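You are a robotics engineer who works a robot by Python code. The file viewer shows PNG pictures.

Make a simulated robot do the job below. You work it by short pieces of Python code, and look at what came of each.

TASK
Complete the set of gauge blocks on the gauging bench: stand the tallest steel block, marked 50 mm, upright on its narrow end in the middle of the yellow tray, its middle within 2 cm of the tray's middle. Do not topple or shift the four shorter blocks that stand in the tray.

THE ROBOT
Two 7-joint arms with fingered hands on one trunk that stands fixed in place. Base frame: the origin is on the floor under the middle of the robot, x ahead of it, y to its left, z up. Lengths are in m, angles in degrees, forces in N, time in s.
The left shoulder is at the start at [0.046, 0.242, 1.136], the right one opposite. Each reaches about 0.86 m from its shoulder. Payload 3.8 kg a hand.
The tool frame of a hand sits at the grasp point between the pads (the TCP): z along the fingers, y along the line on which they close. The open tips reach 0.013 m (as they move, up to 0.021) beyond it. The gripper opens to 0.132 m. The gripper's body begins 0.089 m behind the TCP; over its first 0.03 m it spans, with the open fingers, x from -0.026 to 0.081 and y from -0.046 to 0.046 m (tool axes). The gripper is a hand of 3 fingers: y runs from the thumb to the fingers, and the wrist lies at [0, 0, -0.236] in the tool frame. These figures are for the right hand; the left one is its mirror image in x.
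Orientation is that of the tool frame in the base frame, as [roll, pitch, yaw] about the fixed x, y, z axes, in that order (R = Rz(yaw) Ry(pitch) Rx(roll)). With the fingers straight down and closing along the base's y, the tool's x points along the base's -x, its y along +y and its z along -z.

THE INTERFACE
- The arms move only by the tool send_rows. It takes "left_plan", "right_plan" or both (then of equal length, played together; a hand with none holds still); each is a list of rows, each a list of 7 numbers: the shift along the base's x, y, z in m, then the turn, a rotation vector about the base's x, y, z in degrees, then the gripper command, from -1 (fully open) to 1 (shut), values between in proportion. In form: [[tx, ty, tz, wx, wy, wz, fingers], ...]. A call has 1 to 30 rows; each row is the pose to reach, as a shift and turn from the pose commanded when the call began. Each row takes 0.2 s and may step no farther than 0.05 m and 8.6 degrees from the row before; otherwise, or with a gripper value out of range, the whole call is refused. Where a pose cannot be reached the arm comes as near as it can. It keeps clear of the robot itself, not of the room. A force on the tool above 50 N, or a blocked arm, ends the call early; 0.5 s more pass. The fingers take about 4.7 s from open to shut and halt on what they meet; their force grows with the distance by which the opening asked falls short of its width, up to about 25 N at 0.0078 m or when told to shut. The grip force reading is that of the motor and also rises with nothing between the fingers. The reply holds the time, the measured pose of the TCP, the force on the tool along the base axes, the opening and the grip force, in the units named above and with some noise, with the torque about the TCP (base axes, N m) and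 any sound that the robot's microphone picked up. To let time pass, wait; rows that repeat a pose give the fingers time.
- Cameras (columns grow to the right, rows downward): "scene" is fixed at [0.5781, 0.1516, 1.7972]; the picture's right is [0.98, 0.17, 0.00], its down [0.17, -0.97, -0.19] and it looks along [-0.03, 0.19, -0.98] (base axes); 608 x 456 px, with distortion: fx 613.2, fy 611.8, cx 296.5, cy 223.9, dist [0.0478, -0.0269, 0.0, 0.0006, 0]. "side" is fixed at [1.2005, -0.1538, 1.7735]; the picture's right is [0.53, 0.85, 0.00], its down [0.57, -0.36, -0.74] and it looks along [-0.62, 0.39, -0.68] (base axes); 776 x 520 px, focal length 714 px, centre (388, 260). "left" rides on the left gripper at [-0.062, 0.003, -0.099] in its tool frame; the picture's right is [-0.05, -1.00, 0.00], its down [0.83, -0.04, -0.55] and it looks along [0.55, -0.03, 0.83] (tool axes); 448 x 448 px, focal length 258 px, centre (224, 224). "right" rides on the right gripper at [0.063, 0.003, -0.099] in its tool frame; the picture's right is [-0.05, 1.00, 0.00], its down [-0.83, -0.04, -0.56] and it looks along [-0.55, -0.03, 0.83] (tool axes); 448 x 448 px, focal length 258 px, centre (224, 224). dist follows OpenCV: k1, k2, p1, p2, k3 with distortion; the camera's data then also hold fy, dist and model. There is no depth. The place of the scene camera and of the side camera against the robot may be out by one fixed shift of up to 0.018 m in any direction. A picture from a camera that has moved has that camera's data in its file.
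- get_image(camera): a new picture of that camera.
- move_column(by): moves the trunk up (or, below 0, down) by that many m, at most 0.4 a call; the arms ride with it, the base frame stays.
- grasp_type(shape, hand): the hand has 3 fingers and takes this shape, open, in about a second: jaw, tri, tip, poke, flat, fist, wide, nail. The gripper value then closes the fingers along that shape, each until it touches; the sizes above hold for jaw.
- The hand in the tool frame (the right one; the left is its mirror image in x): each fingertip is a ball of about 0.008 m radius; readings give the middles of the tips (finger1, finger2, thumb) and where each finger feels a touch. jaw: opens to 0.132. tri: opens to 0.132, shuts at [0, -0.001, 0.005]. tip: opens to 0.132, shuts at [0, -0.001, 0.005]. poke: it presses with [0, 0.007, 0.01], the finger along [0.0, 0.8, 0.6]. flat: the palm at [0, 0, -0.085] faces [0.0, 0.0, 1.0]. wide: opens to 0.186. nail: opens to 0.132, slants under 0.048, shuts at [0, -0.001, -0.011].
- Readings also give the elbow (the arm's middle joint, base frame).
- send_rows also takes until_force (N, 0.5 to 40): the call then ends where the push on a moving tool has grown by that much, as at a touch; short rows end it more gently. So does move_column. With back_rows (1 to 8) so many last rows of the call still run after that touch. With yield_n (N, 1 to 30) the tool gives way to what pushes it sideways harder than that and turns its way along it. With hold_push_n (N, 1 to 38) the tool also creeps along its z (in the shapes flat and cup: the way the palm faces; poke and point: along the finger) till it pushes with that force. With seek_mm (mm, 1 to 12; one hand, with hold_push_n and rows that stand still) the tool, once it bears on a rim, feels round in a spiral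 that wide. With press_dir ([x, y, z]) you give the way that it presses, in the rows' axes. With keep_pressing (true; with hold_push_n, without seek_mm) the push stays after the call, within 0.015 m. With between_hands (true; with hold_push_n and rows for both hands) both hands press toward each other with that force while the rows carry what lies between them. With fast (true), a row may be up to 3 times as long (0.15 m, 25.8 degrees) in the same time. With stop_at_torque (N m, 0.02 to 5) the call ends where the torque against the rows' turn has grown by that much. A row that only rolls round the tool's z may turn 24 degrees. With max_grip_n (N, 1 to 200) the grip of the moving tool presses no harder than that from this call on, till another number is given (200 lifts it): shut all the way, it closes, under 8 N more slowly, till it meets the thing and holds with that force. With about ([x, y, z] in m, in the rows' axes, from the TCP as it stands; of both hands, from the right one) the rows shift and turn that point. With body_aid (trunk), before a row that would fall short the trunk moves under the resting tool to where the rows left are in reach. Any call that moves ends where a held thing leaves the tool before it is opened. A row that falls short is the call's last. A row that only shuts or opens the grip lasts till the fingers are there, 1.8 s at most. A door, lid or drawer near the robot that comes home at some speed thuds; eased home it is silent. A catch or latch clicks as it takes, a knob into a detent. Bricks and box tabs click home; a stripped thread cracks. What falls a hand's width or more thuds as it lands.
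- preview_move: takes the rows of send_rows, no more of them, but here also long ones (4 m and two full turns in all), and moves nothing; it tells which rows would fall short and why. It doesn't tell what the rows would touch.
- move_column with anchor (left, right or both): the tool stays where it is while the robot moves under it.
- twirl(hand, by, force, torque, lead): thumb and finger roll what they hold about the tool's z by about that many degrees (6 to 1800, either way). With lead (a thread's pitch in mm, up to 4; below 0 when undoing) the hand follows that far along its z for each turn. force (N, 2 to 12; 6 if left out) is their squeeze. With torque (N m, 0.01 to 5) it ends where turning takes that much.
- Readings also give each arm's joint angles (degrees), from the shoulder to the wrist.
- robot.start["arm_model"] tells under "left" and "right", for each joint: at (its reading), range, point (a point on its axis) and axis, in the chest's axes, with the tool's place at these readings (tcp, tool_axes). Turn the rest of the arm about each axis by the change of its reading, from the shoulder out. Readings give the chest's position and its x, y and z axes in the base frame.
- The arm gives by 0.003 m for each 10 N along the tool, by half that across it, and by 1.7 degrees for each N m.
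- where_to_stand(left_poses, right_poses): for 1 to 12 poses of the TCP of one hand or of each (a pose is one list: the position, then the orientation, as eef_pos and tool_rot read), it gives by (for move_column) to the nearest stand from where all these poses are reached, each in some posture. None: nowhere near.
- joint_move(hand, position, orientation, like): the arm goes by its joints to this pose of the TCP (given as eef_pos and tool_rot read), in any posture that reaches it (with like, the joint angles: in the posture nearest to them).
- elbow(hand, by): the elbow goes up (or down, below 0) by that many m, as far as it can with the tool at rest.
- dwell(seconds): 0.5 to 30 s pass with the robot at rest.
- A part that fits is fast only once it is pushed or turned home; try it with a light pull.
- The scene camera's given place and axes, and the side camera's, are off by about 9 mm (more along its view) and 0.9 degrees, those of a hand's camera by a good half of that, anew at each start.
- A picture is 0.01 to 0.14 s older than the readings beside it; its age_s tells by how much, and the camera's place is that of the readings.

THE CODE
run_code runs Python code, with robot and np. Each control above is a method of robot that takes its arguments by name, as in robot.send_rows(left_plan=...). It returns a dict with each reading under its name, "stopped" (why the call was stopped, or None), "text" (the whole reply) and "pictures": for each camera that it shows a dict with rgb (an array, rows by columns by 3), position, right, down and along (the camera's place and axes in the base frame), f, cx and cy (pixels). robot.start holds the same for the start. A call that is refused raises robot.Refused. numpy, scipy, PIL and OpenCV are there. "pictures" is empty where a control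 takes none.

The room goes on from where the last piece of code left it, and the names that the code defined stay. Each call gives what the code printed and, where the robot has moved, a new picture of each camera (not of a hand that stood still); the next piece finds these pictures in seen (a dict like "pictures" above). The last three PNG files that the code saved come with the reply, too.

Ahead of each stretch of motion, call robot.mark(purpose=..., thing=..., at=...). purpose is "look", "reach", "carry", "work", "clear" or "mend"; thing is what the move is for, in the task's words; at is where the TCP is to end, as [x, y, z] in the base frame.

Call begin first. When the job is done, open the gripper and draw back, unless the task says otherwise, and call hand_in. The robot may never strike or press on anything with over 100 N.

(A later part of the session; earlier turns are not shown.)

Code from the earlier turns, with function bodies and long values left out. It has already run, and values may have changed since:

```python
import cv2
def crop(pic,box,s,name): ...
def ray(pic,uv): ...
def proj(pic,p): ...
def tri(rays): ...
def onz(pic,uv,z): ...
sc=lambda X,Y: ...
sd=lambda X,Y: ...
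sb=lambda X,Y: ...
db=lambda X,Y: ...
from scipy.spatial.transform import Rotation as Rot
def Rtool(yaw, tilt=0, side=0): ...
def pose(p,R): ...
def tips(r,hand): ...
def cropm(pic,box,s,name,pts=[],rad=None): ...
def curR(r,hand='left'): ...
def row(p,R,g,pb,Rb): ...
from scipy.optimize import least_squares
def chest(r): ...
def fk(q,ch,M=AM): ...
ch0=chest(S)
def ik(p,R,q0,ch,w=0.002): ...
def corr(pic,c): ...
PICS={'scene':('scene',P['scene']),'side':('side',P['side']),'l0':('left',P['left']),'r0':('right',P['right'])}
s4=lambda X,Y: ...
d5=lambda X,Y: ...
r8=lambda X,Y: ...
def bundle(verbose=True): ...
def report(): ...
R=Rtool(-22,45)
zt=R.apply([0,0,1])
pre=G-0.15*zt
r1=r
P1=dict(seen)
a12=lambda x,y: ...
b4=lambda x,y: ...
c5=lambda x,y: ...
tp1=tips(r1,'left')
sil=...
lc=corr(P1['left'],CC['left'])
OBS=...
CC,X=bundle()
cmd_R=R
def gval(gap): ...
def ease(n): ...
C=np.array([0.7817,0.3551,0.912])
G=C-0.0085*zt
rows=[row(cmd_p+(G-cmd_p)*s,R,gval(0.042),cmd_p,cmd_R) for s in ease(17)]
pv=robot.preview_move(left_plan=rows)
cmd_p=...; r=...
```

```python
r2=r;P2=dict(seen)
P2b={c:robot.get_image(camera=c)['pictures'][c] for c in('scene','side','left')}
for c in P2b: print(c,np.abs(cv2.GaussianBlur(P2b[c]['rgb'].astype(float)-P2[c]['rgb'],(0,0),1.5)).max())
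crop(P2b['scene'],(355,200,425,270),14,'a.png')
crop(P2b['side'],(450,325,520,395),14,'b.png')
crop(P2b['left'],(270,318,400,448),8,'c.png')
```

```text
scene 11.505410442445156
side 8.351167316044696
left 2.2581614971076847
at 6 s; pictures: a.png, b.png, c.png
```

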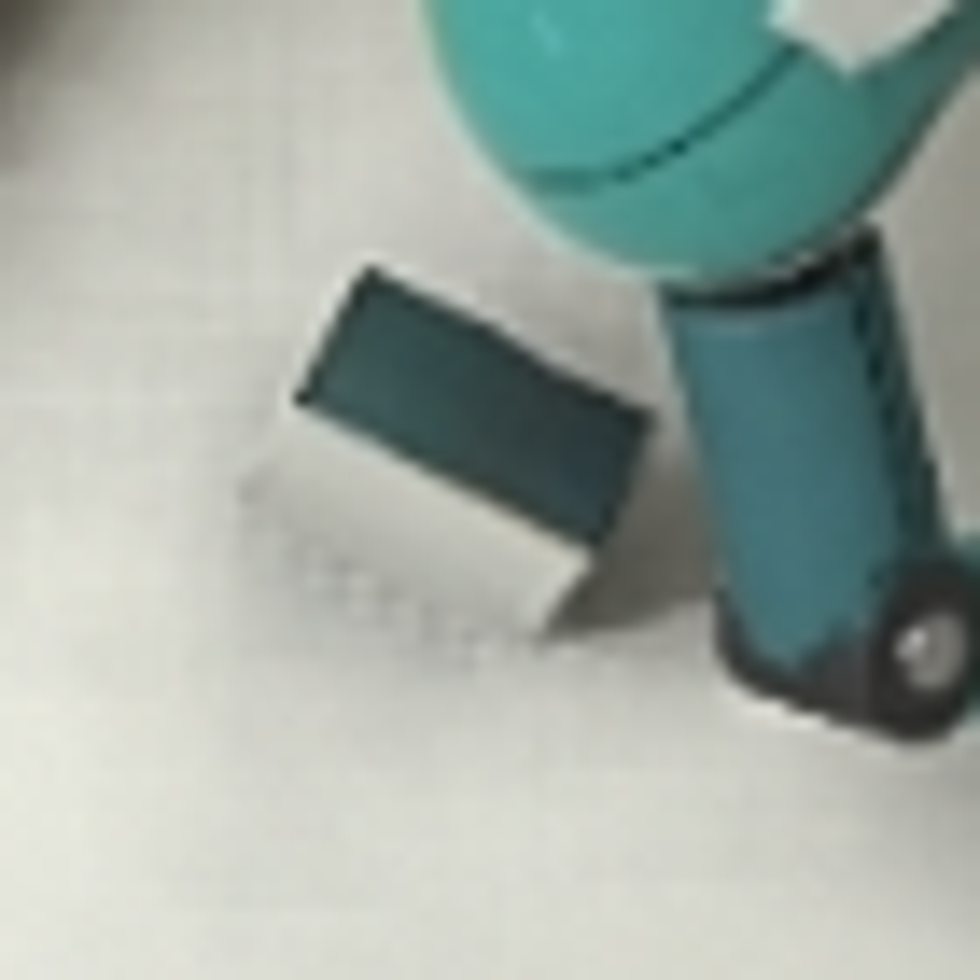

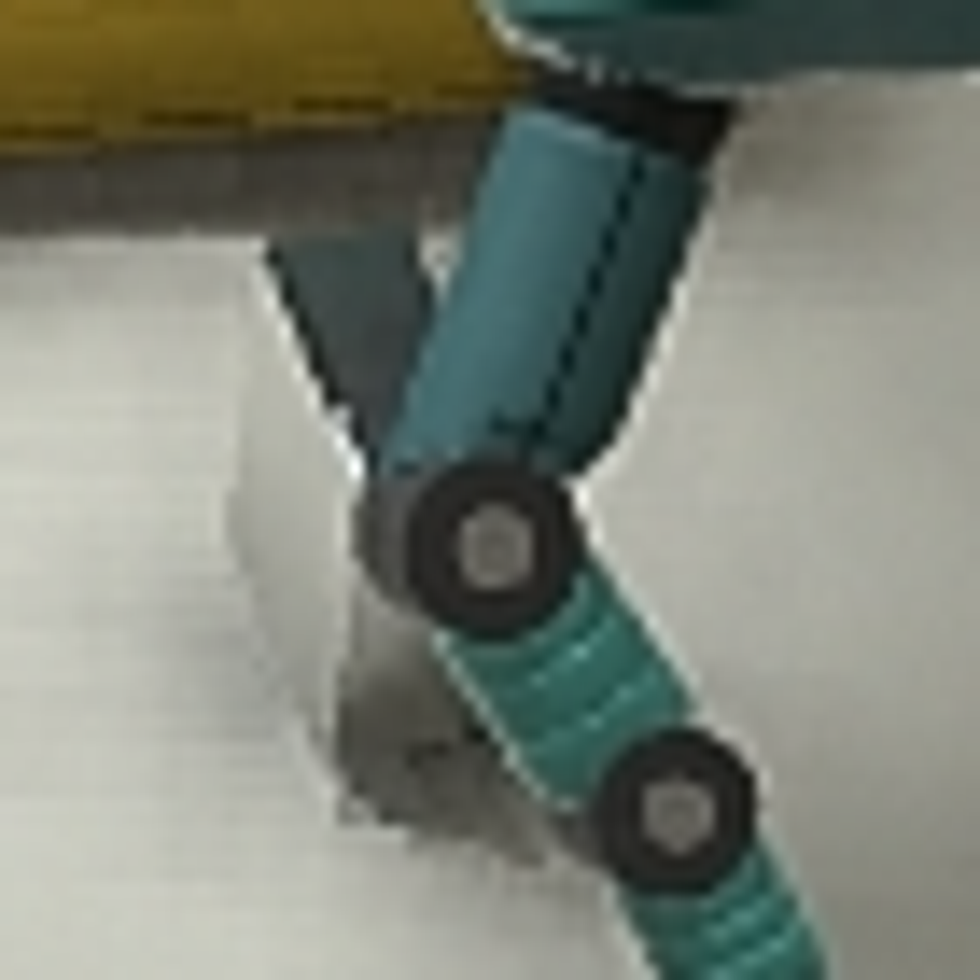

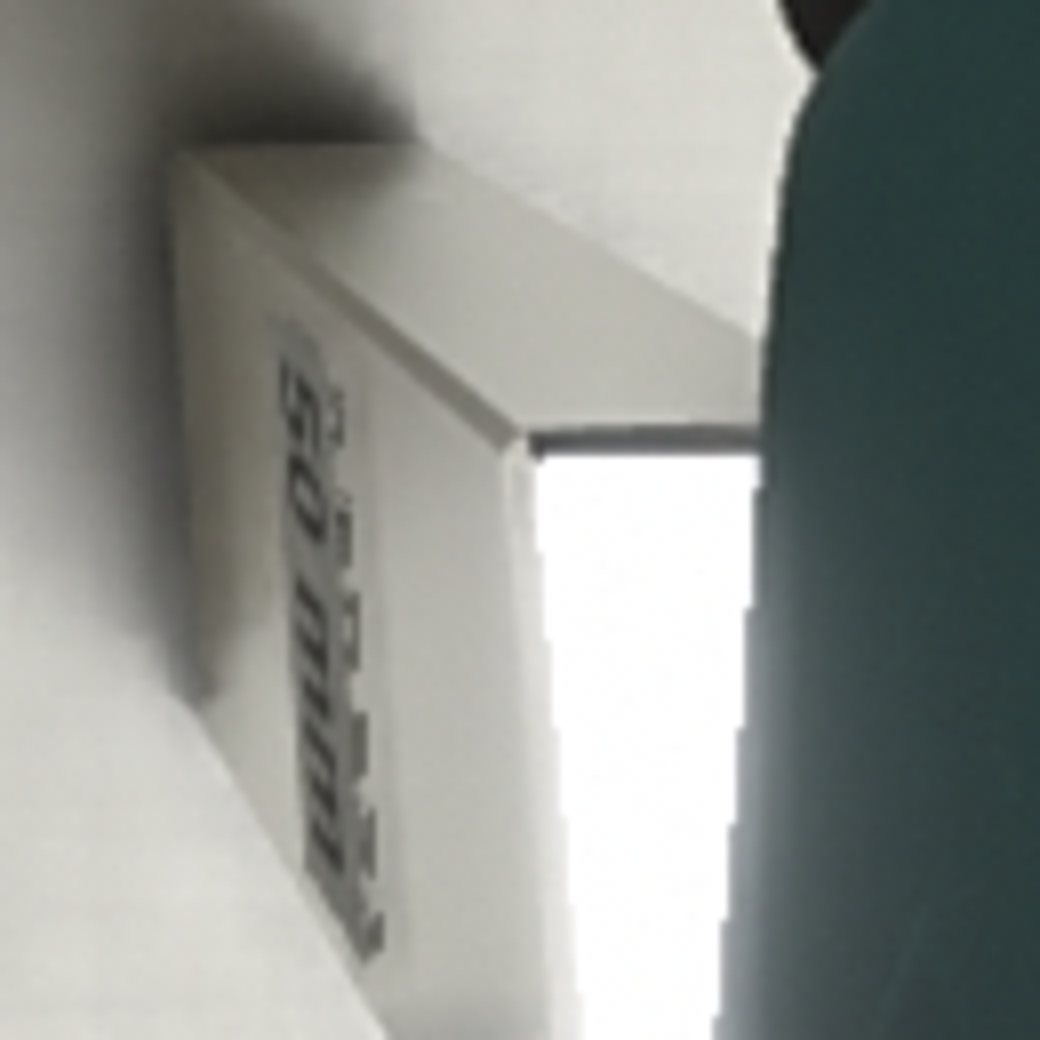

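```python
scc=corr(P2b['scene'],CC['scene']);sdc=corr(P2b['side'],CC['side']);lc=corr(P2b['left'],CC['left'])
A=lambda x,y:(355+x/14,200+y/14);B=lambda x,y:(450+x/14,325+y/14);Lc=lambda x,y:(270+x/8,318+y/8)
def corner(x,s,L=0.0345,W=0.0172,H=0.05,z0=0.88):
    return np.array([x[0],x[1],z0])+Rot.from_euler('z',x[2],degrees=True).apply([s[0]*L/2,s[1]*W/2,s[2]*H])
ob=[(scc,(-1,-1,1),A(288,405)),(scc,(-1,1,1),A(368,258)),(scc,(1,1,1),A(664,412)),(scc,(1,-1,1),A(592,558)),
(sdc,(-1,-1,1),B(262,245)),(sdc,(-1,-1,0),B(228,522)),(sdc,(1,-1,0),B(335,785)),
(lc,(1,1,0),Lc(172,150)),(lc,(1,-1,0),Lc(422,141)),(lc,(-1,1,0),Lc(197,712)),(lc,(1,1,1),Lc(515,440))]
for c,s_,uv in ob: print(s_,onz(c,uv,0.88+0.05*s_[2]))
s=least_squares(lambda x:np.concatenate([proj(c,corner(x,s_))-uv for c,s_,uv in ob]),[0.69,0.34,-20]);print(s.x,s.fun.round(1))
BL=s.x
s=least_squares(lambda x:np.concatenate([proj(c,corner(x,s_,*x[3:]))-uv for c,s_,uv in ob]),[0.69,0.34,-20,.034,.017,.05,.88]);print(s.x,s.fun.round(1))
Rc=curR(r2);pc=np.array(r2['left_eef_pos'])
for s_ in [(1,1,1),(1,-1,1),(-1,1,1),(-1,-1,1)]: print(s_,Rc.inv().apply(corner(BL,s_)-pc))
cropm(scc,(160,80,380,280),5,'a.png',[X[k] for k in X])
cropm(scc,(340,110,500,270),6,'b.png',tips(r2,'left'),0.008)
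cropm(lc,(0,100,448,400),2,'c.png',tips(r2,'left'),0.008)
```

```text
(-1, -1, 1) [0.6689 0.3383 0.93  ]
(-1, 1, 1) [0.6751 0.3552 0.93  ]
(1, 1, 1) [0.7075 0.3438 0.93  ]
(1, -1, 1) [0.702  0.3272 0.93  ]
(-1, -1, 1) [0.6705 0.3375 0.93  ]
(-1, -1, 0) [0.6694 0.3388 0.88  ]
(1, -1, 0) [0.7057 0.3266 0.88  ]
(1, 1, 0) [0.7073 0.344  0.88  ]
(1, -1, 0) [0.7019 0.3281 0.88  ]
(-1, 1, 0) [0.6762 0.3554 0.88  ]
(1, 1, 1) [0.7076 0.3444 0.93  ]
[  0.6887   0.3417 -19.0972] [ 0.5 -0.5  0.1 -0.1  0.2 -0.2  0.1 -0.4  0.5 -0.8  0.2 -0.  -0.7 -1.9 -0.7 -0.9  0.3 -0.6  0.6  2.1  0.3 -0.9]
[  0.6883   0.3414 -19.2407   0.0338   0.0172   0.0504   0.8784] [ 0.4 -0.1 -0.   0.3 -0.4 -0.  -0.5 -0.3  0.2 -0.3 -0.   0.7 -1.2 -1.6 -0.7 -0.4 -0.1 -0.   0.3  0.2  0.1 -0.2]
(1, 1, 1) [ 0.0337 -0.0382 -0.0499]
(1, -1, 1) [ 0.0331 -0.0554 -0.0492]
(-1, 1, 1) [ 0.0581 -0.04   -0.0742]
(-1, -1, 1) [ 0.0575 -0.0572 -0.0735]
at 6 s; pictures: a.png, b.png, c.png
```

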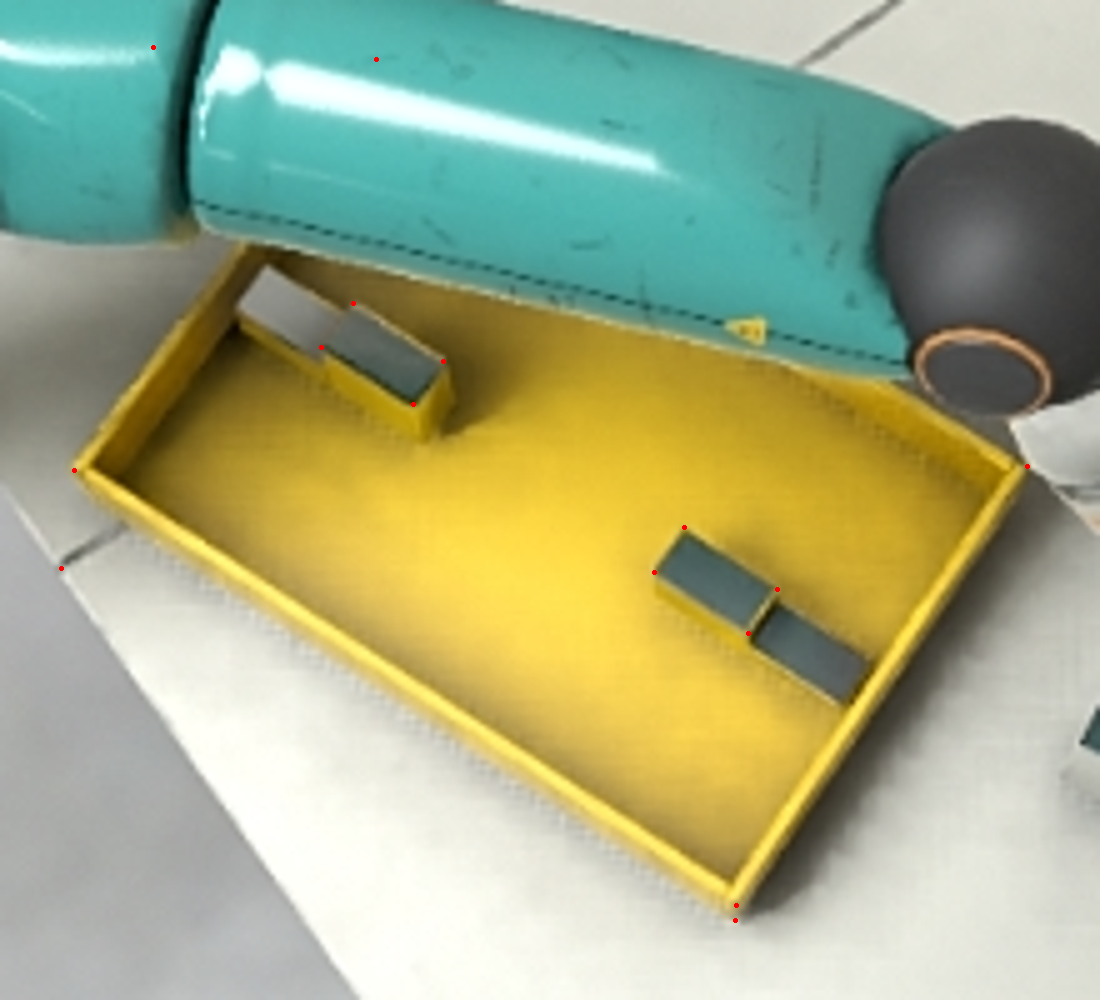

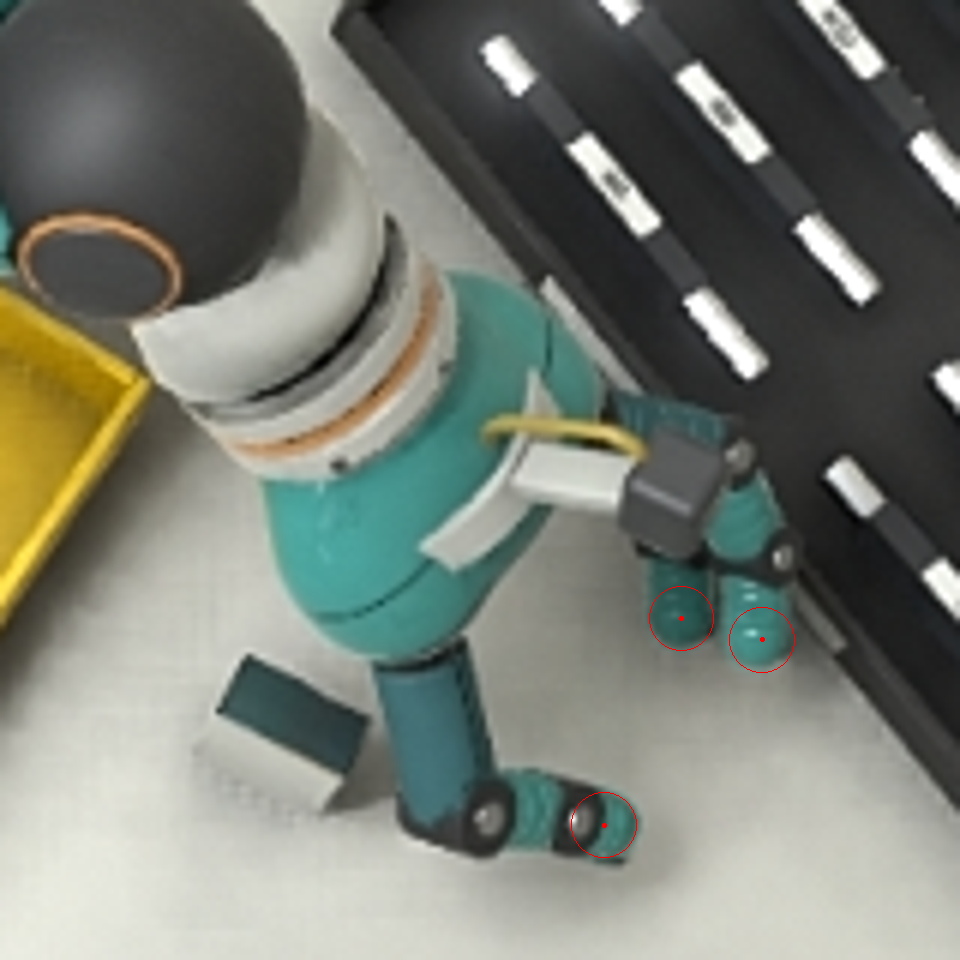

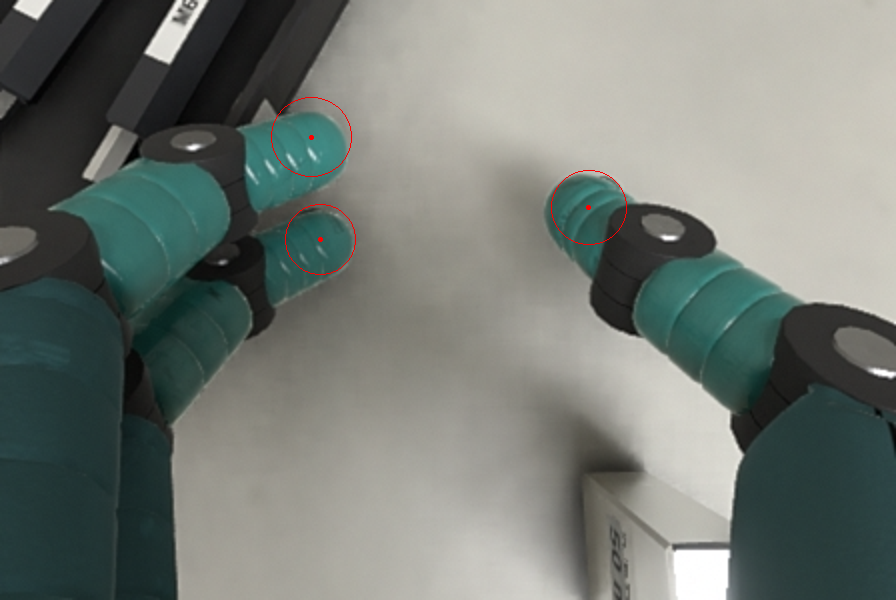

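```python
from scipy.spatial.transform import Slerp
def bez(Ps,s):
    Ps=[np.array(p,float) for p in Ps]
    while len(Ps)>1: Ps=[a+(b-a)*s for a,b in zip(Ps[:-1],Ps[1:])]
    return Ps[0]
def handpts(gap):
    h=gap/2+0.008;out=[]
    for x,sg in((0,-1),(0.0124,1),(-0.0124,1)):
        ch=np.array([[x,sg*0.03,-0.085],[x,sg*(0.04+h*0.55),-0.038],[x,sg*(h+0.014),-0.011],[x,sg*h,0.005]]);rad=[0.012,0.014,0.012,0.008]
        for i in range(3):
            for t in np.linspace(0,1,8): out.append(np.r_[ch[i]+(ch[i+1]-ch[i])*t,rad[i]+(rad[i+1]-rad[i])*t])
    for x in(-.028,0,.028):
        for y in np.linspace(-.046,.046,11):
            for z in(-.089,-.11,-.138): out.append([x,y,z,0])
    return np.array(out)
def clear(p,R,gap,b,H=0.05,L=0.0345,W=0.0172):
    h=handpts(gap);w=p+R.apply(h[:,:3])
    l=Rot.from_euler('z',-b[2],degrees=True).apply(w-[b[0],b[1],0.88+H/2])
    return (np.linalg.norm(np.maximum(np.abs(l)-[L/2,W/2,H/2],0),axis=1)-h[:,3]).min()
BL=np.array([0.6885,0.3416,-19.2])
R2=Rtool(BL[2],30);zt2=R2.apply([0,0,1])
G2=np.array([BL[0],BL[1],0.9135])-0.0045*zt2
pre2=G2+[0,0,0.035]-0.03*zt2
sl=Slerp([0,1],Rot.concatenate([cmd_R,R2]))
path=[(bez([cmd_p,cmd_p+[-0.02,0.006,0.06],pre2+[0.03,0.005,0.02],pre2],s),sl(s)) for s in ease(9)]
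for p,Rr in path: print(p,round(clear(p,Rr,0.042,BL),4))
print([round(clear(pre2+(G2-pre2)*s,R2,0.042,BL),4) for s in ease(6)])
rows=[row(p,Rr,gval(0.042),cmd_p,cmd_R) for p,Rr in path]
R3=Rtool(-24.4,30)
more=[(G2,R2),(G2+[0,0,0.08],R2),(np.array([0.5,0.402,0.99]),R3),(np.array([0.5,0.402,0.92]),R3),(np.array([0.45,0.42,1.07]),R3)]
print(robot.preview_move(left_plan=rows+[row(p,Rr,0.3,cmd_p,cmd_R) for p,Rr in more])['text'])
q=np.array(r2['left_joint angles'])
for p,Rr in more:
    q,e,a,el=ik(p,Rr,q,ch0);print(q.round(0),el)
```

```text
[0.774  0.3579 0.924 ] 0.0219
[0.7671 0.3589 0.9388] 0.0286
[0.7547 0.359  0.9567] 0.0346
[0.7376 0.3576 0.9723] 0.0385
[0.718  0.355  0.9824] 0.0412
[0.6994 0.352  0.9858] 0.0442
[0.6846 0.3494 0.984 ] 0.0427
[0.6754 0.3478 0.9803] 0.0377
[0.6722 0.3473 0.9784] 0.0358
[np.float64(0.0317), np.float64(0.0223), np.float64(0.0137), np.float64(0.0124), np.float64(0.0124), np.float64(0.0124)]
every row is in reach
left fingertips at the last pose, as now bent (base frame): [[0.474, 0.441, 1.072], [0.455, 0.45, 1.06], [0.439, 0.392, 1.067]]
[ 77.  66. -50.  72. -99.  63. -87.] [0.2877 0.464  1.1096]
[ 85.  68. -49.  72. -97.  72. -87.] [0.2927 0.462  1.1446]
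[ 72. 108. -58. 111. -75.  51. -91.] [0.1111 0.5435 1.2356]
[ 66. 105. -62. 112. -82.  41. -88.] [0.1242 0.5461 1.2164]
[ 77. 121. -55. 114. -62.  58. -98.] [0.0505 0.5338 1.2743]
at 6 s; pictures: scene, side
```

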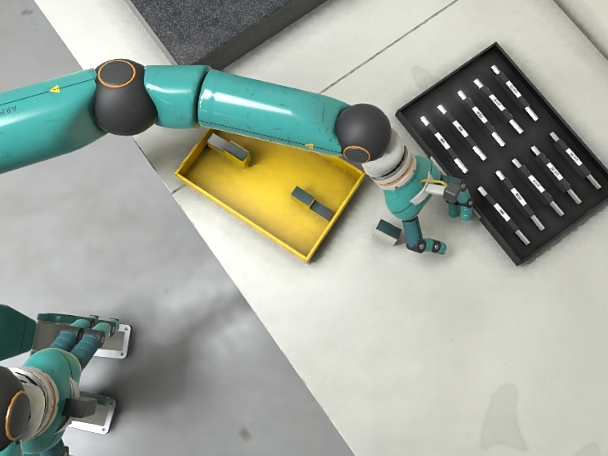

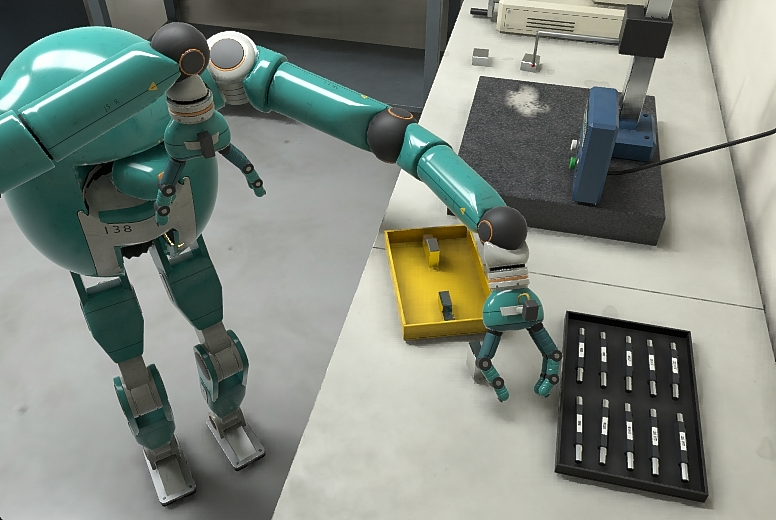

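```python
def brief(r):
    for l in r['text'].split('\n'):
        if not l.startswith(('right','chest','trunk travel')): print(l)
    print('stopped',r['stopped'])
robot.mark(purpose="reach",thing="tallest steel block, marked 50 mm",at=[float(x) for x in G2])
r=robot.send_rows(left_plan=rows);brief(r);cmd_p=pre2.copy();cmd_R=R2
r3=r
P3={c:robot.get_image(camera=c)['pictures'][c] for c in('scene','side','left')}
def box(b,z0=0.88): return [corner(b,(i,j,k),z0=z0) for i in(-1,1) for j in(-1,1) for k in(0,1)]
lc=corr(P3['left'],CC['left']);u=proj(lc,[BL[0],BL[1],0.91]).astype(int);print(u)
cropm(lc,(u[0]-60,u[1]-60,u[0]+60,u[1]+60),8,'a.png',box(BL))
```

```text
t: 8.5
left_eef_pos: [0.6717, 0.3474, 0.9773]
left_tool_rot: [179.8, 29.9, 160.8]
left_wrist_force: [-0.2, -0.3, -0.2]
left_torque: [-0.05, 0.03, 0.04]
left_finger_gap: 0.0414
left_grip_force: 0.1
left_shape: jaw
left_fingertips: [[-0.0124, 0.0287, 0.0052], [0.0124, 0.0291, 0.0053], [-0.0002, -0.0298, 0.0032]]
left_joint angles: [81.6, 70.6, -49.4, 76.3, -96.4, 68.9, -85.7]
left_elbow: [0.2779, 0.4763, 1.1399]
left joints allow a turn about the tool's z of: [80.0, -260.0]
stopped None
[226 180]
at 9 s; pictures: scene, left, side, a.png
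```

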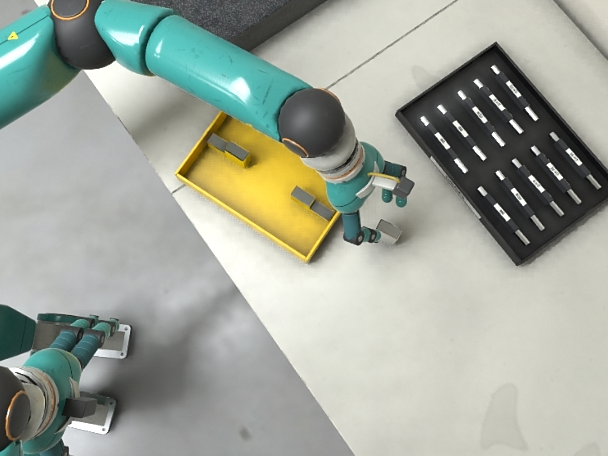

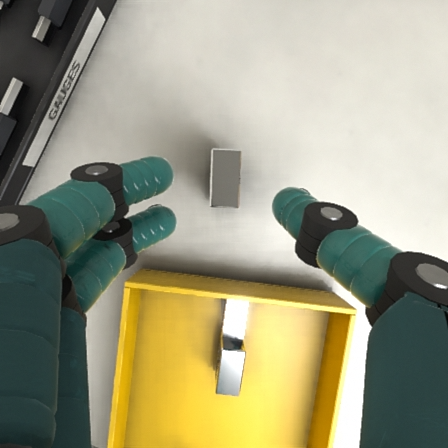

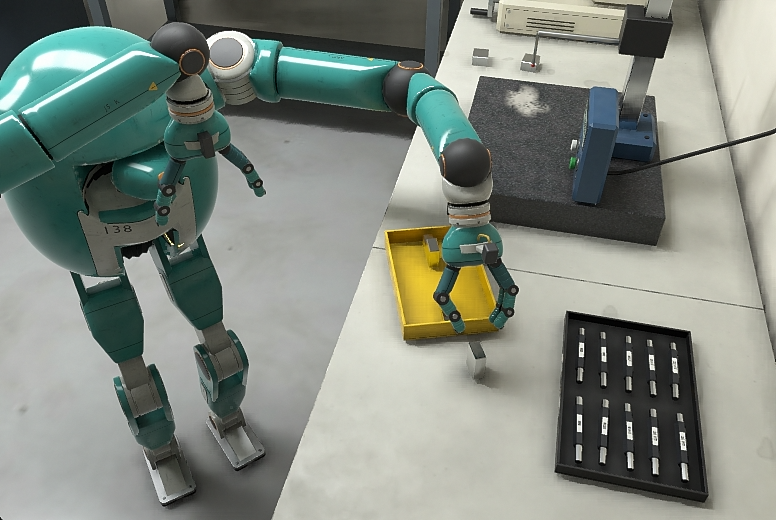

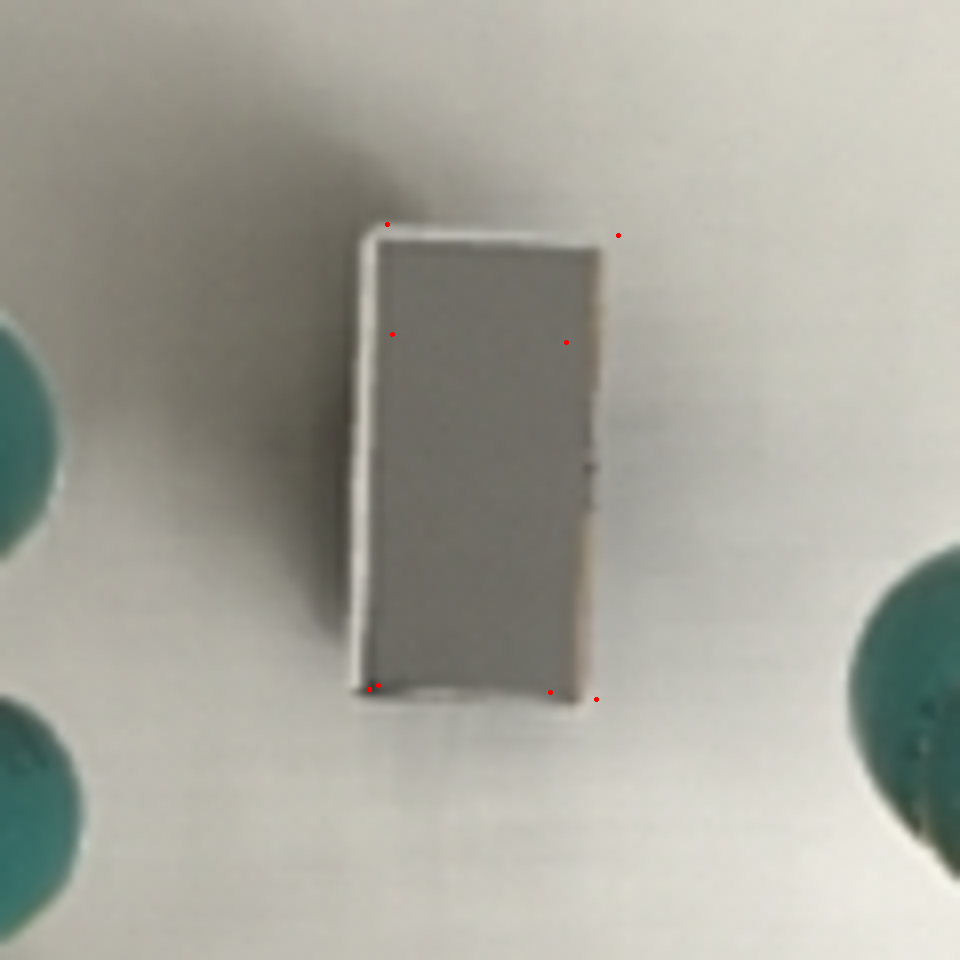

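```python
G2=G2+0.001*R2.apply([0,1,0])
robot.mark(purpose="reach",thing="tallest steel block, marked 50 mm",at=[float(x) for x in G2])
gs=[.042,.042,.042,.042,.038,.034,.030]
rows=[row(cmd_p+(G2-cmd_p)*s,R2,gval(g),cmd_p,cmd_R) for s,g in zip(ease(7),gs)]
r=robot.send_rows(left_plan=rows);brief(r);cmd_p=G2.copy();print(G2)
r4=r
P4={c:robot.get_image(camera=c)['pictures'][c] for c in('scene','side','left')}
lc=corr(P4['left'],CC['left'])
cropm(lc,(140,120,310,270),6,'a.png',box(BL)+list(tips(r,'left')))
cropm(corr(P4['side'],CC['side']),(435,305,525,395),10,'b.png',box(BL)+list(tips(r,'left')))
cropm(corr(P4['scene'],CC['scene']),(345,185,435,275),10,'c.png',box(BL)+list(tips(r,'left')))
```

```text
t: 10.4
left_eef_pos: [0.6868, 0.343, 0.9166]
left_tool_rot: [179.9, 29.9, 160.7]
left_wrist_force: [-0.8, -1.6, 0.9]
left_torque: [0.01, 0.0, -0.02]
left_finger_gap: 0.0261
left_grip_force: 0.0
left_shape: jaw
left_fingertips: [[-0.0127, 0.0166, 0.0035], [0.0112, 0.0173, 0.0029], [0.0001, -0.0143, 0.0013]]
left_touch: [[-0.012, 0.011, 0.0026], [0.0111, 0.0099, 0.0022], [-0.0005, -0.0072, 0.0002]]
left_joint angles: [77.9, 66.0, -51.1, 71.9, -98.9, 63.0, -87.5]
left_elbow: [0.2889, 0.464, 1.1115]
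left joints allow a turn about the tool's z of: [80.0, -260.0]
stopped None
[0.6867 0.3433 0.9174]
at 10 s; pictures: scene, left, side, a.png, b.png, c.png
```

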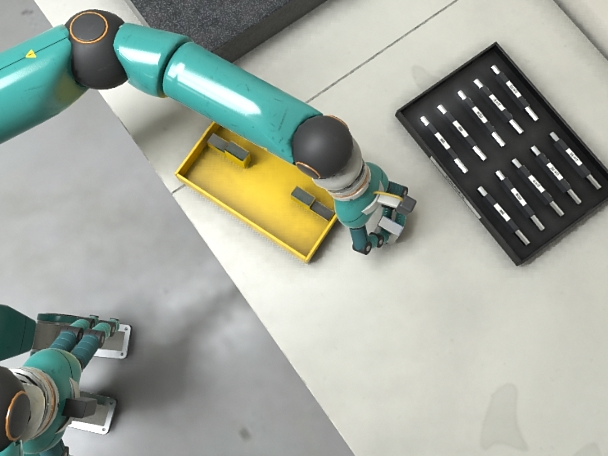

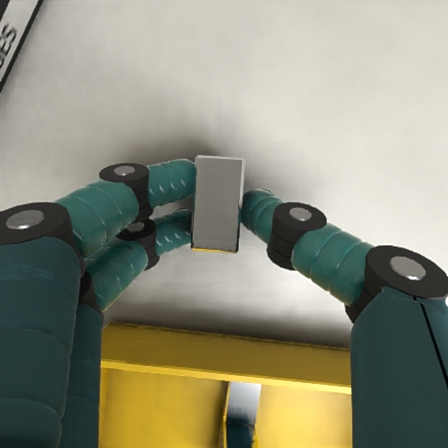

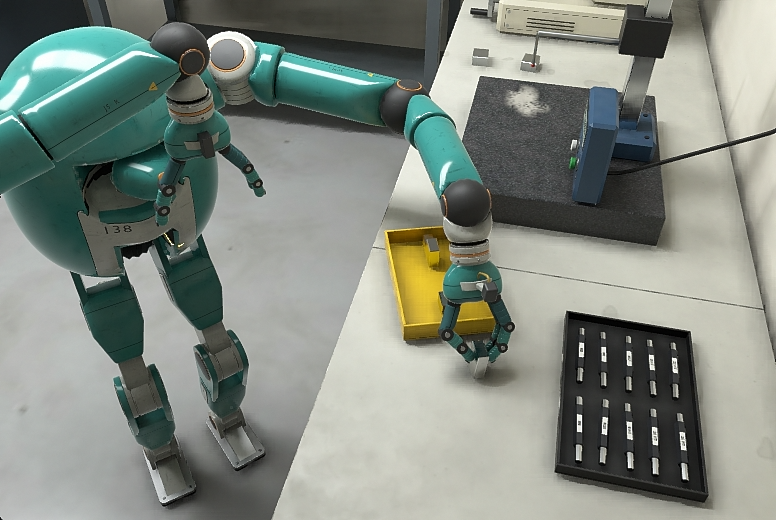

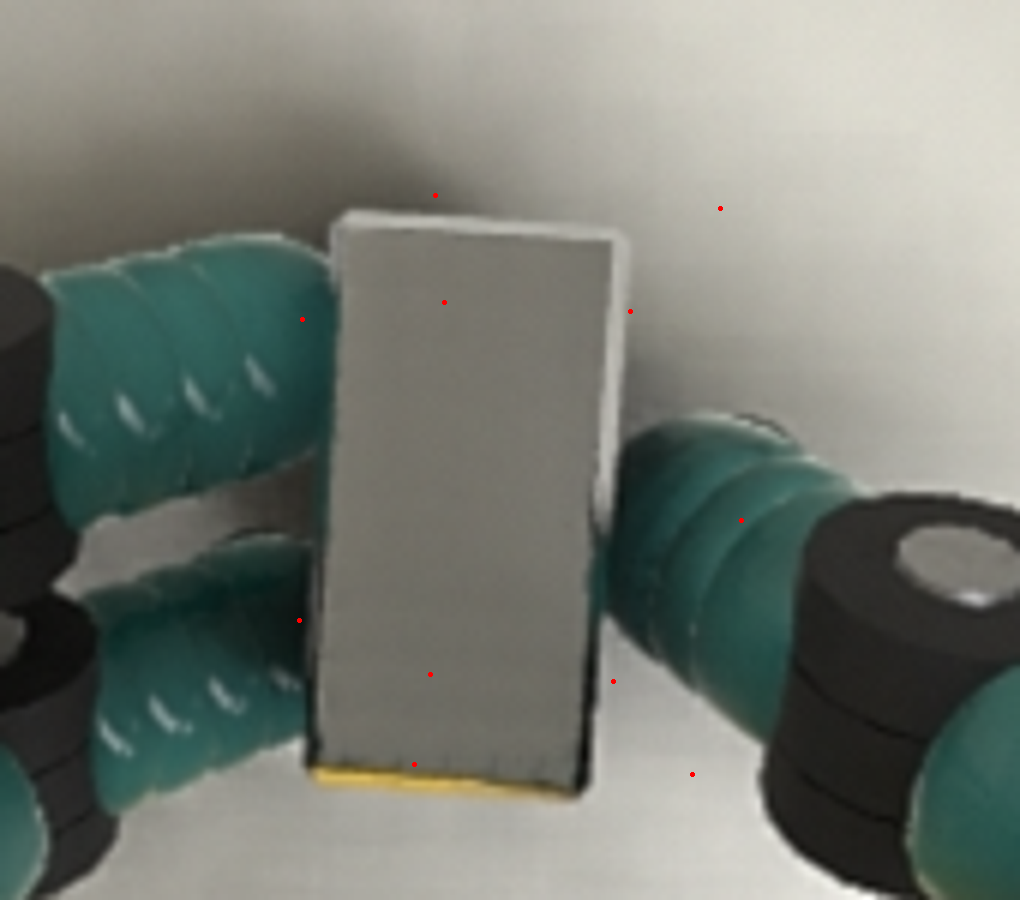

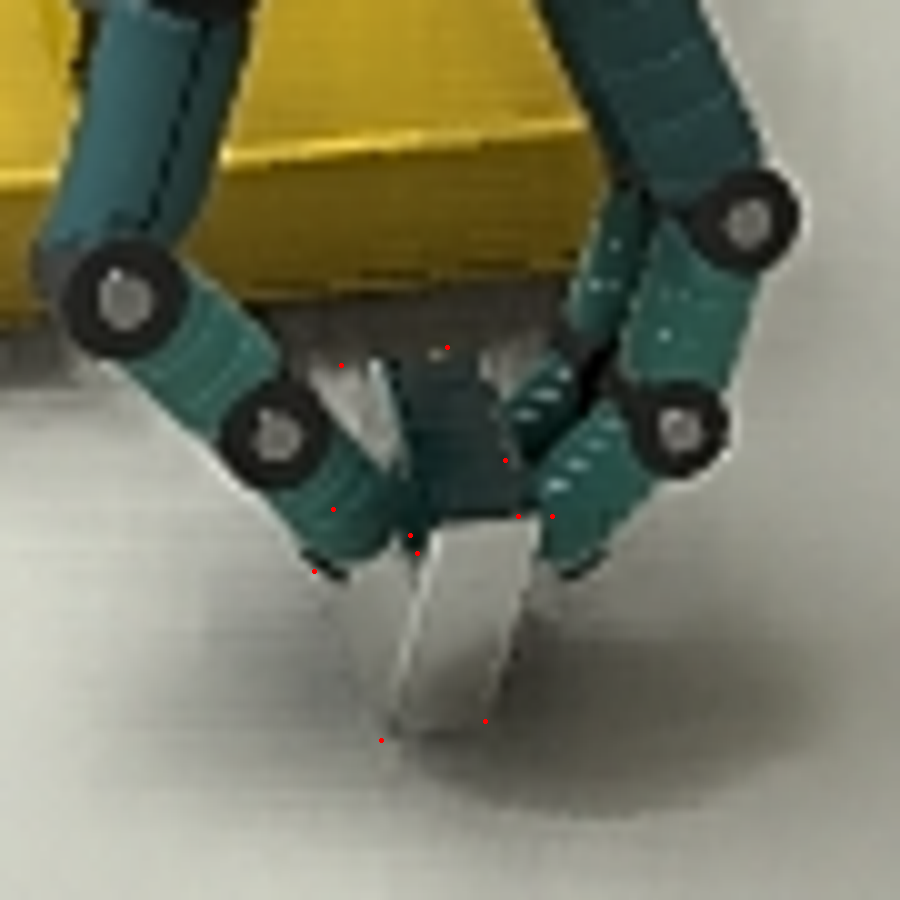

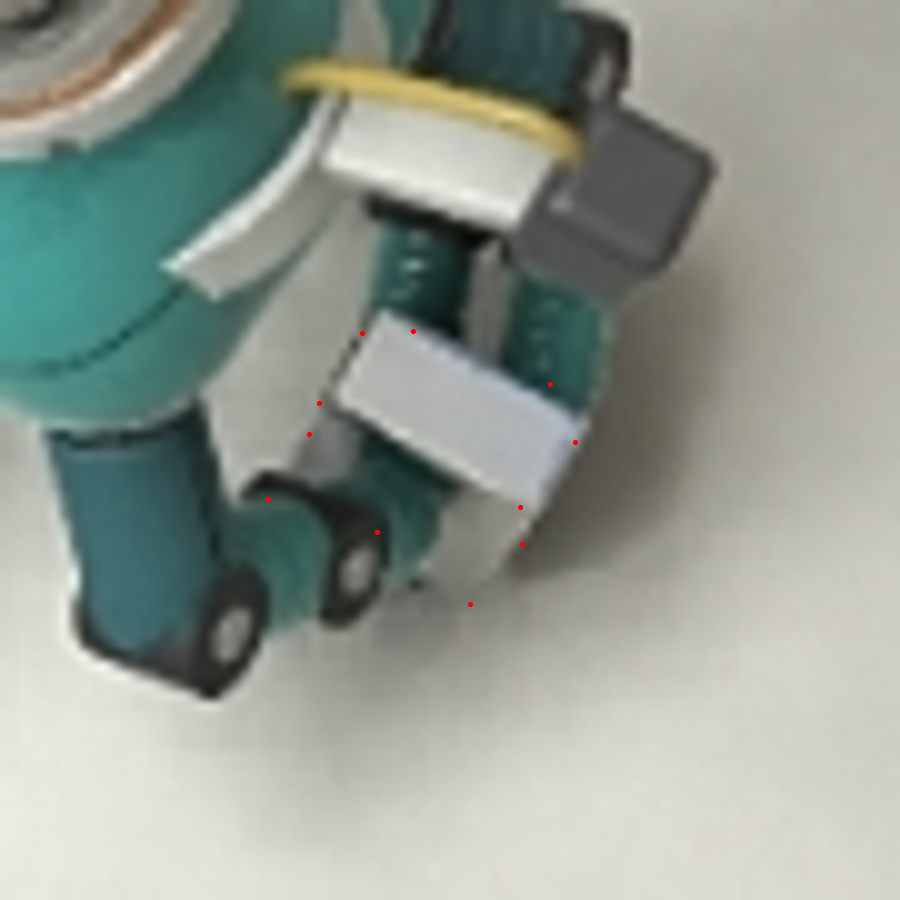

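```python
r=robot.send_rows(left_plan=[[0,0,0,0,0,0,1]],max_grip_n=18);brief(r)
r5=r
P5={c:robot.get_image(camera=c)['pictures'][c] for c in('scene','side','left')}
lc=corr(P5['left'],CC['left'])
cropm(lc,(140,120,310,270),6,'a.png',box(BL)+list(tips(r,'left')))
cropm(corr(P5['side'],CC['side']),(435,305,525,395),10,'b.png',box(BL)+list(tips(r,'left')))
```

```text
t: 11.5
left_eef_pos: [0.6866, 0.3434, 0.9169]
left_tool_rot: [179.9, 29.9, 160.7]
left_wrist_force: [0.1, -1.2, 0.3]
left_mean force: [-0.58, -0.33, -0.06]
left_torque: [0.0, 0.01, -0.02]
left_finger_gap: 0.0184
left_grip_force: 18.3
left_shape: jaw
left_fingertips: [[-0.0124, 0.016, 0.0037], [0.0125, 0.0162, 0.0031], [-0.0009, -0.0145, 0.0029]]
left_touch: [[-0.0107, 0.0097, 0.0043], [0.0121, 0.0107, 0.0043], [0.0002, -0.0083, 0.0035]]
left_joint angles: [77.9, 66.1, -51.1, 72.0, -98.9, 63.0, -87.5]
left_elbow: [0.2839, 0.4648, 1.1103]
left joints allow a turn about the tool's z of: [80.0, -260.0]
stopped None
at 12 s; pictures: scene, left, side, a.png, b.png
```

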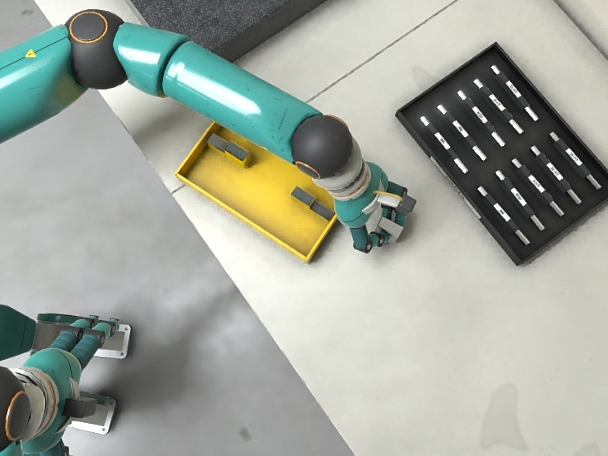

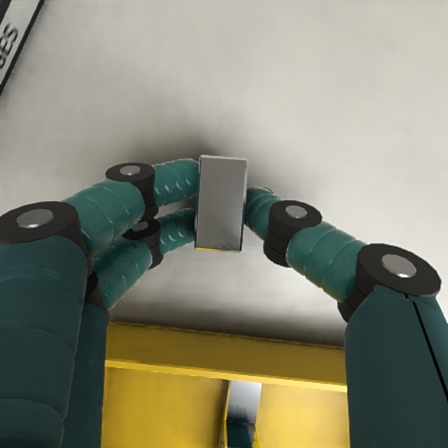

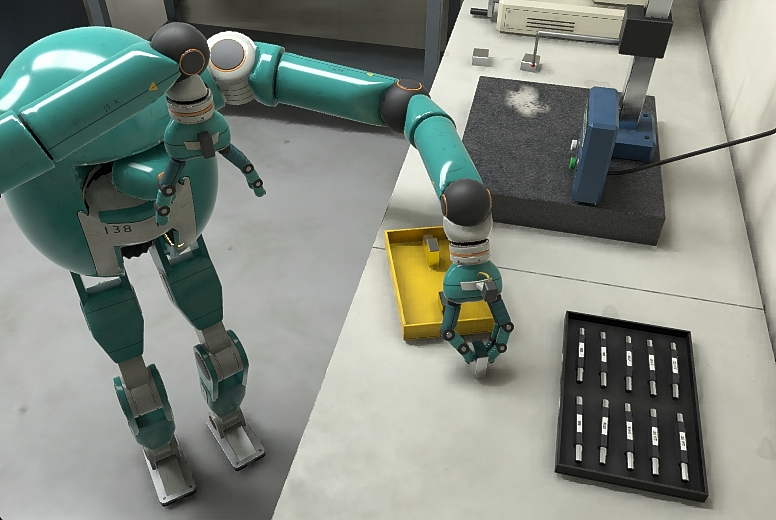

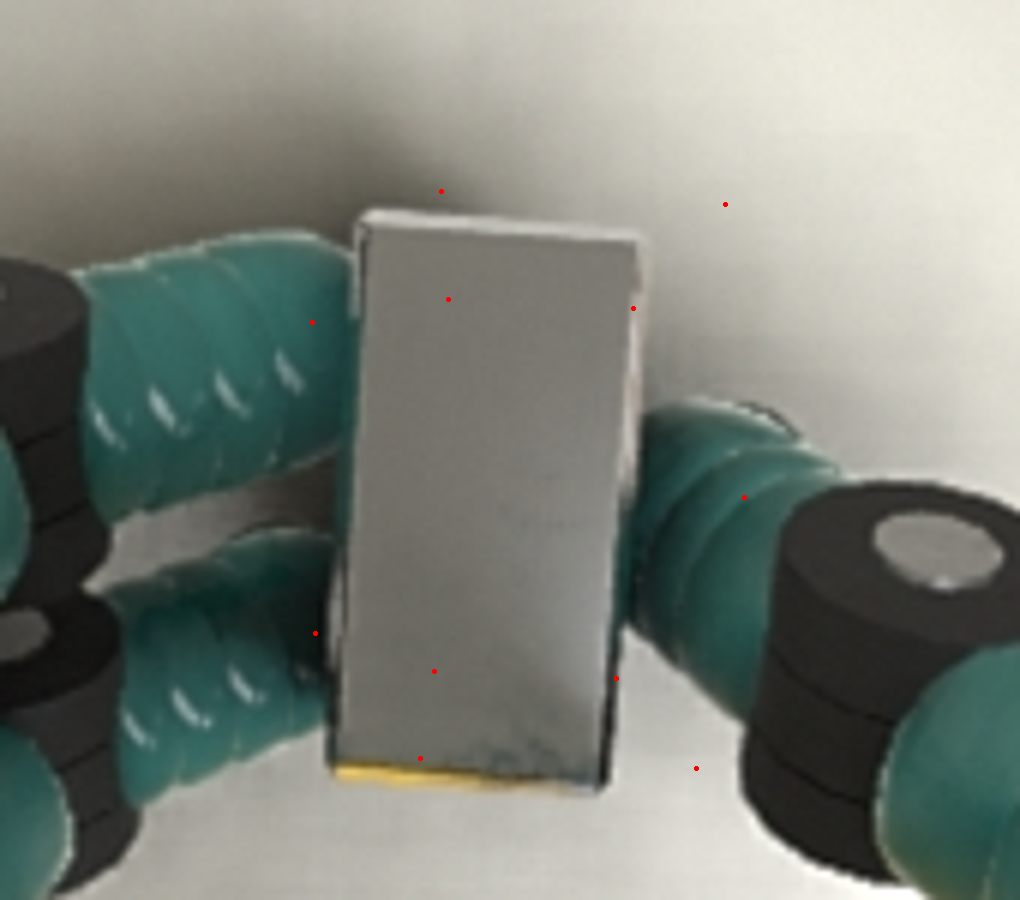

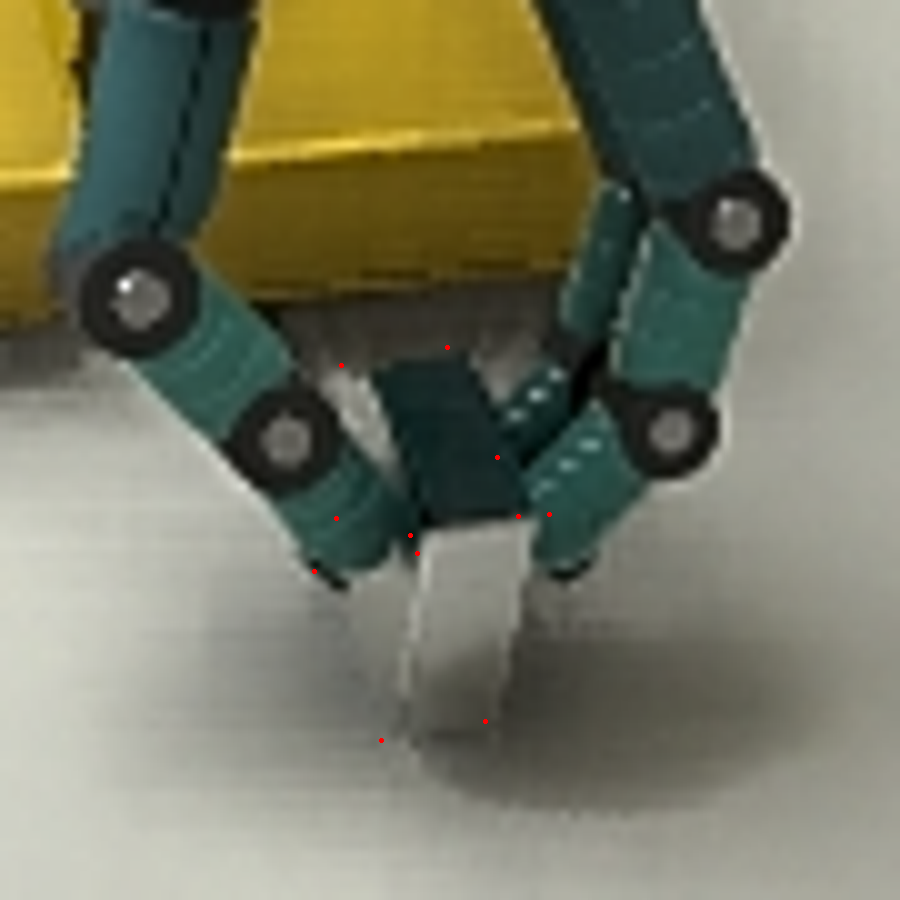

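```python
TC=np.array([0.5020,0.4013])
hov=np.array([0.499,0.4006,0.972])
sl=Slerp([0,1],Rot.concatenate([cmd_R,R3]))
path=[(bez([cmd_p,cmd_p+[0,0,0.07],cmd_p+[-0.01,0,0.11],hov+[0.03,-0.008,0.05],hov+[0,0,0.035],hov],s),sl(s)) for s in ease(18)]
for p,_ in path: print(p)
rows=[row(p,Rr,1,cmd_p,cmd_R) for p,Rr in path]
pv=robot.preview_move(left_plan=rows);print(pv['text'])
if pv['text'].startswith('every'):
    robot.mark(purpose="carry",thing="tallest steel block to the middle of the yellow tray",at=[0.499,0.4006,0.921])
    r=robot.send_rows(left_plan=rows);brief(r);cmd_p=hov.copy();cmd_R=R3
    r6=r
    P6={c:robot.get_image(camera=c)['pictures'][c] for c in('scene','side','left')}
    crop(P6['left'],(140,120,310,270),6,'a.png')
    u=proj(sdc,hov).astype(int);bx6=(u[0]-45,u[1]-45,u[0]+45,u[1]+45);print(bx6)
    crop(P6['side'],bx6,10,'b.png')
    u=proj(scc,hov).astype(int);bs6=(u[0]-45,u[1]-45,u[0]+45,u[1]+45);print(bs6)
    crop(P6['scene'],bs6,10,'c.png')
```

```text
[0.6867 0.3433 0.9205]
[0.6865 0.3433 0.929 ]
[0.6857 0.3435 0.9416]
[0.683  0.3441 0.9565]
[0.6768 0.3458 0.972 ]
[0.6655 0.349  0.9863]
[0.6483 0.3542 0.9981]
[0.6255 0.3612 1.0065]
[0.5991 0.3694 1.0111]
[0.572  0.3779 1.012 ]
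[0.5474 0.3857 1.0096]
[0.5275 0.3919 1.0048]
[0.5136 0.3962 0.9983]
[0.5051 0.3988 0.9911]
[0.501  0.4    0.9839]
[0.4994 0.4005 0.9778]
[0.499  0.4006 0.9735]
[0.499  0.4006 0.972 ]
every row is in reach
left fingertips at the last pose, as now bent (base frame): [[0.517, 0.41, 0.975], [0.498, 0.419, 0.963], [0.495, 0.387, 0.969]]
t: 15.4
left_eef_pos: [0.4989, 0.3998, 0.971]
left_tool_rot: [179.9, 29.8, 155.8]
left_wrist_force: [-0.2, 0.1, -3.1]
left_torque: [-0.01, 0.02, -0.01]
left_finger_gap: 0.0173
left_grip_force: 17.9
left_shape: jaw
left_fingertips: [[-0.0124, 0.016, 0.0037], [0.0125, 0.0162, 0.0031], [-0.0009, -0.0145, 0.0029]]
left_touch: [[-0.0126, 0.0096, 0.0041], [0.0119, 0.0104, 0.0049], [0.0002, -0.0083, 0.0024]]
left_joint angles: [56.7, 107.1, -43.5, 111.7, -77.3, 49.4, -88.9]
left_elbow: [0.1148, 0.5429, 1.2244]
left joints allow a turn about the tool's z of: [80.0, -260.0]
stopped None
(np.int64(394), np.int64(200), np.int64(484), np.int64(290))
(np.int64(221), np.int64(117), np.int64(311), np.int64(207))
at 15 s; pictures: scene, left, side, a.png, b.png, c.png
```

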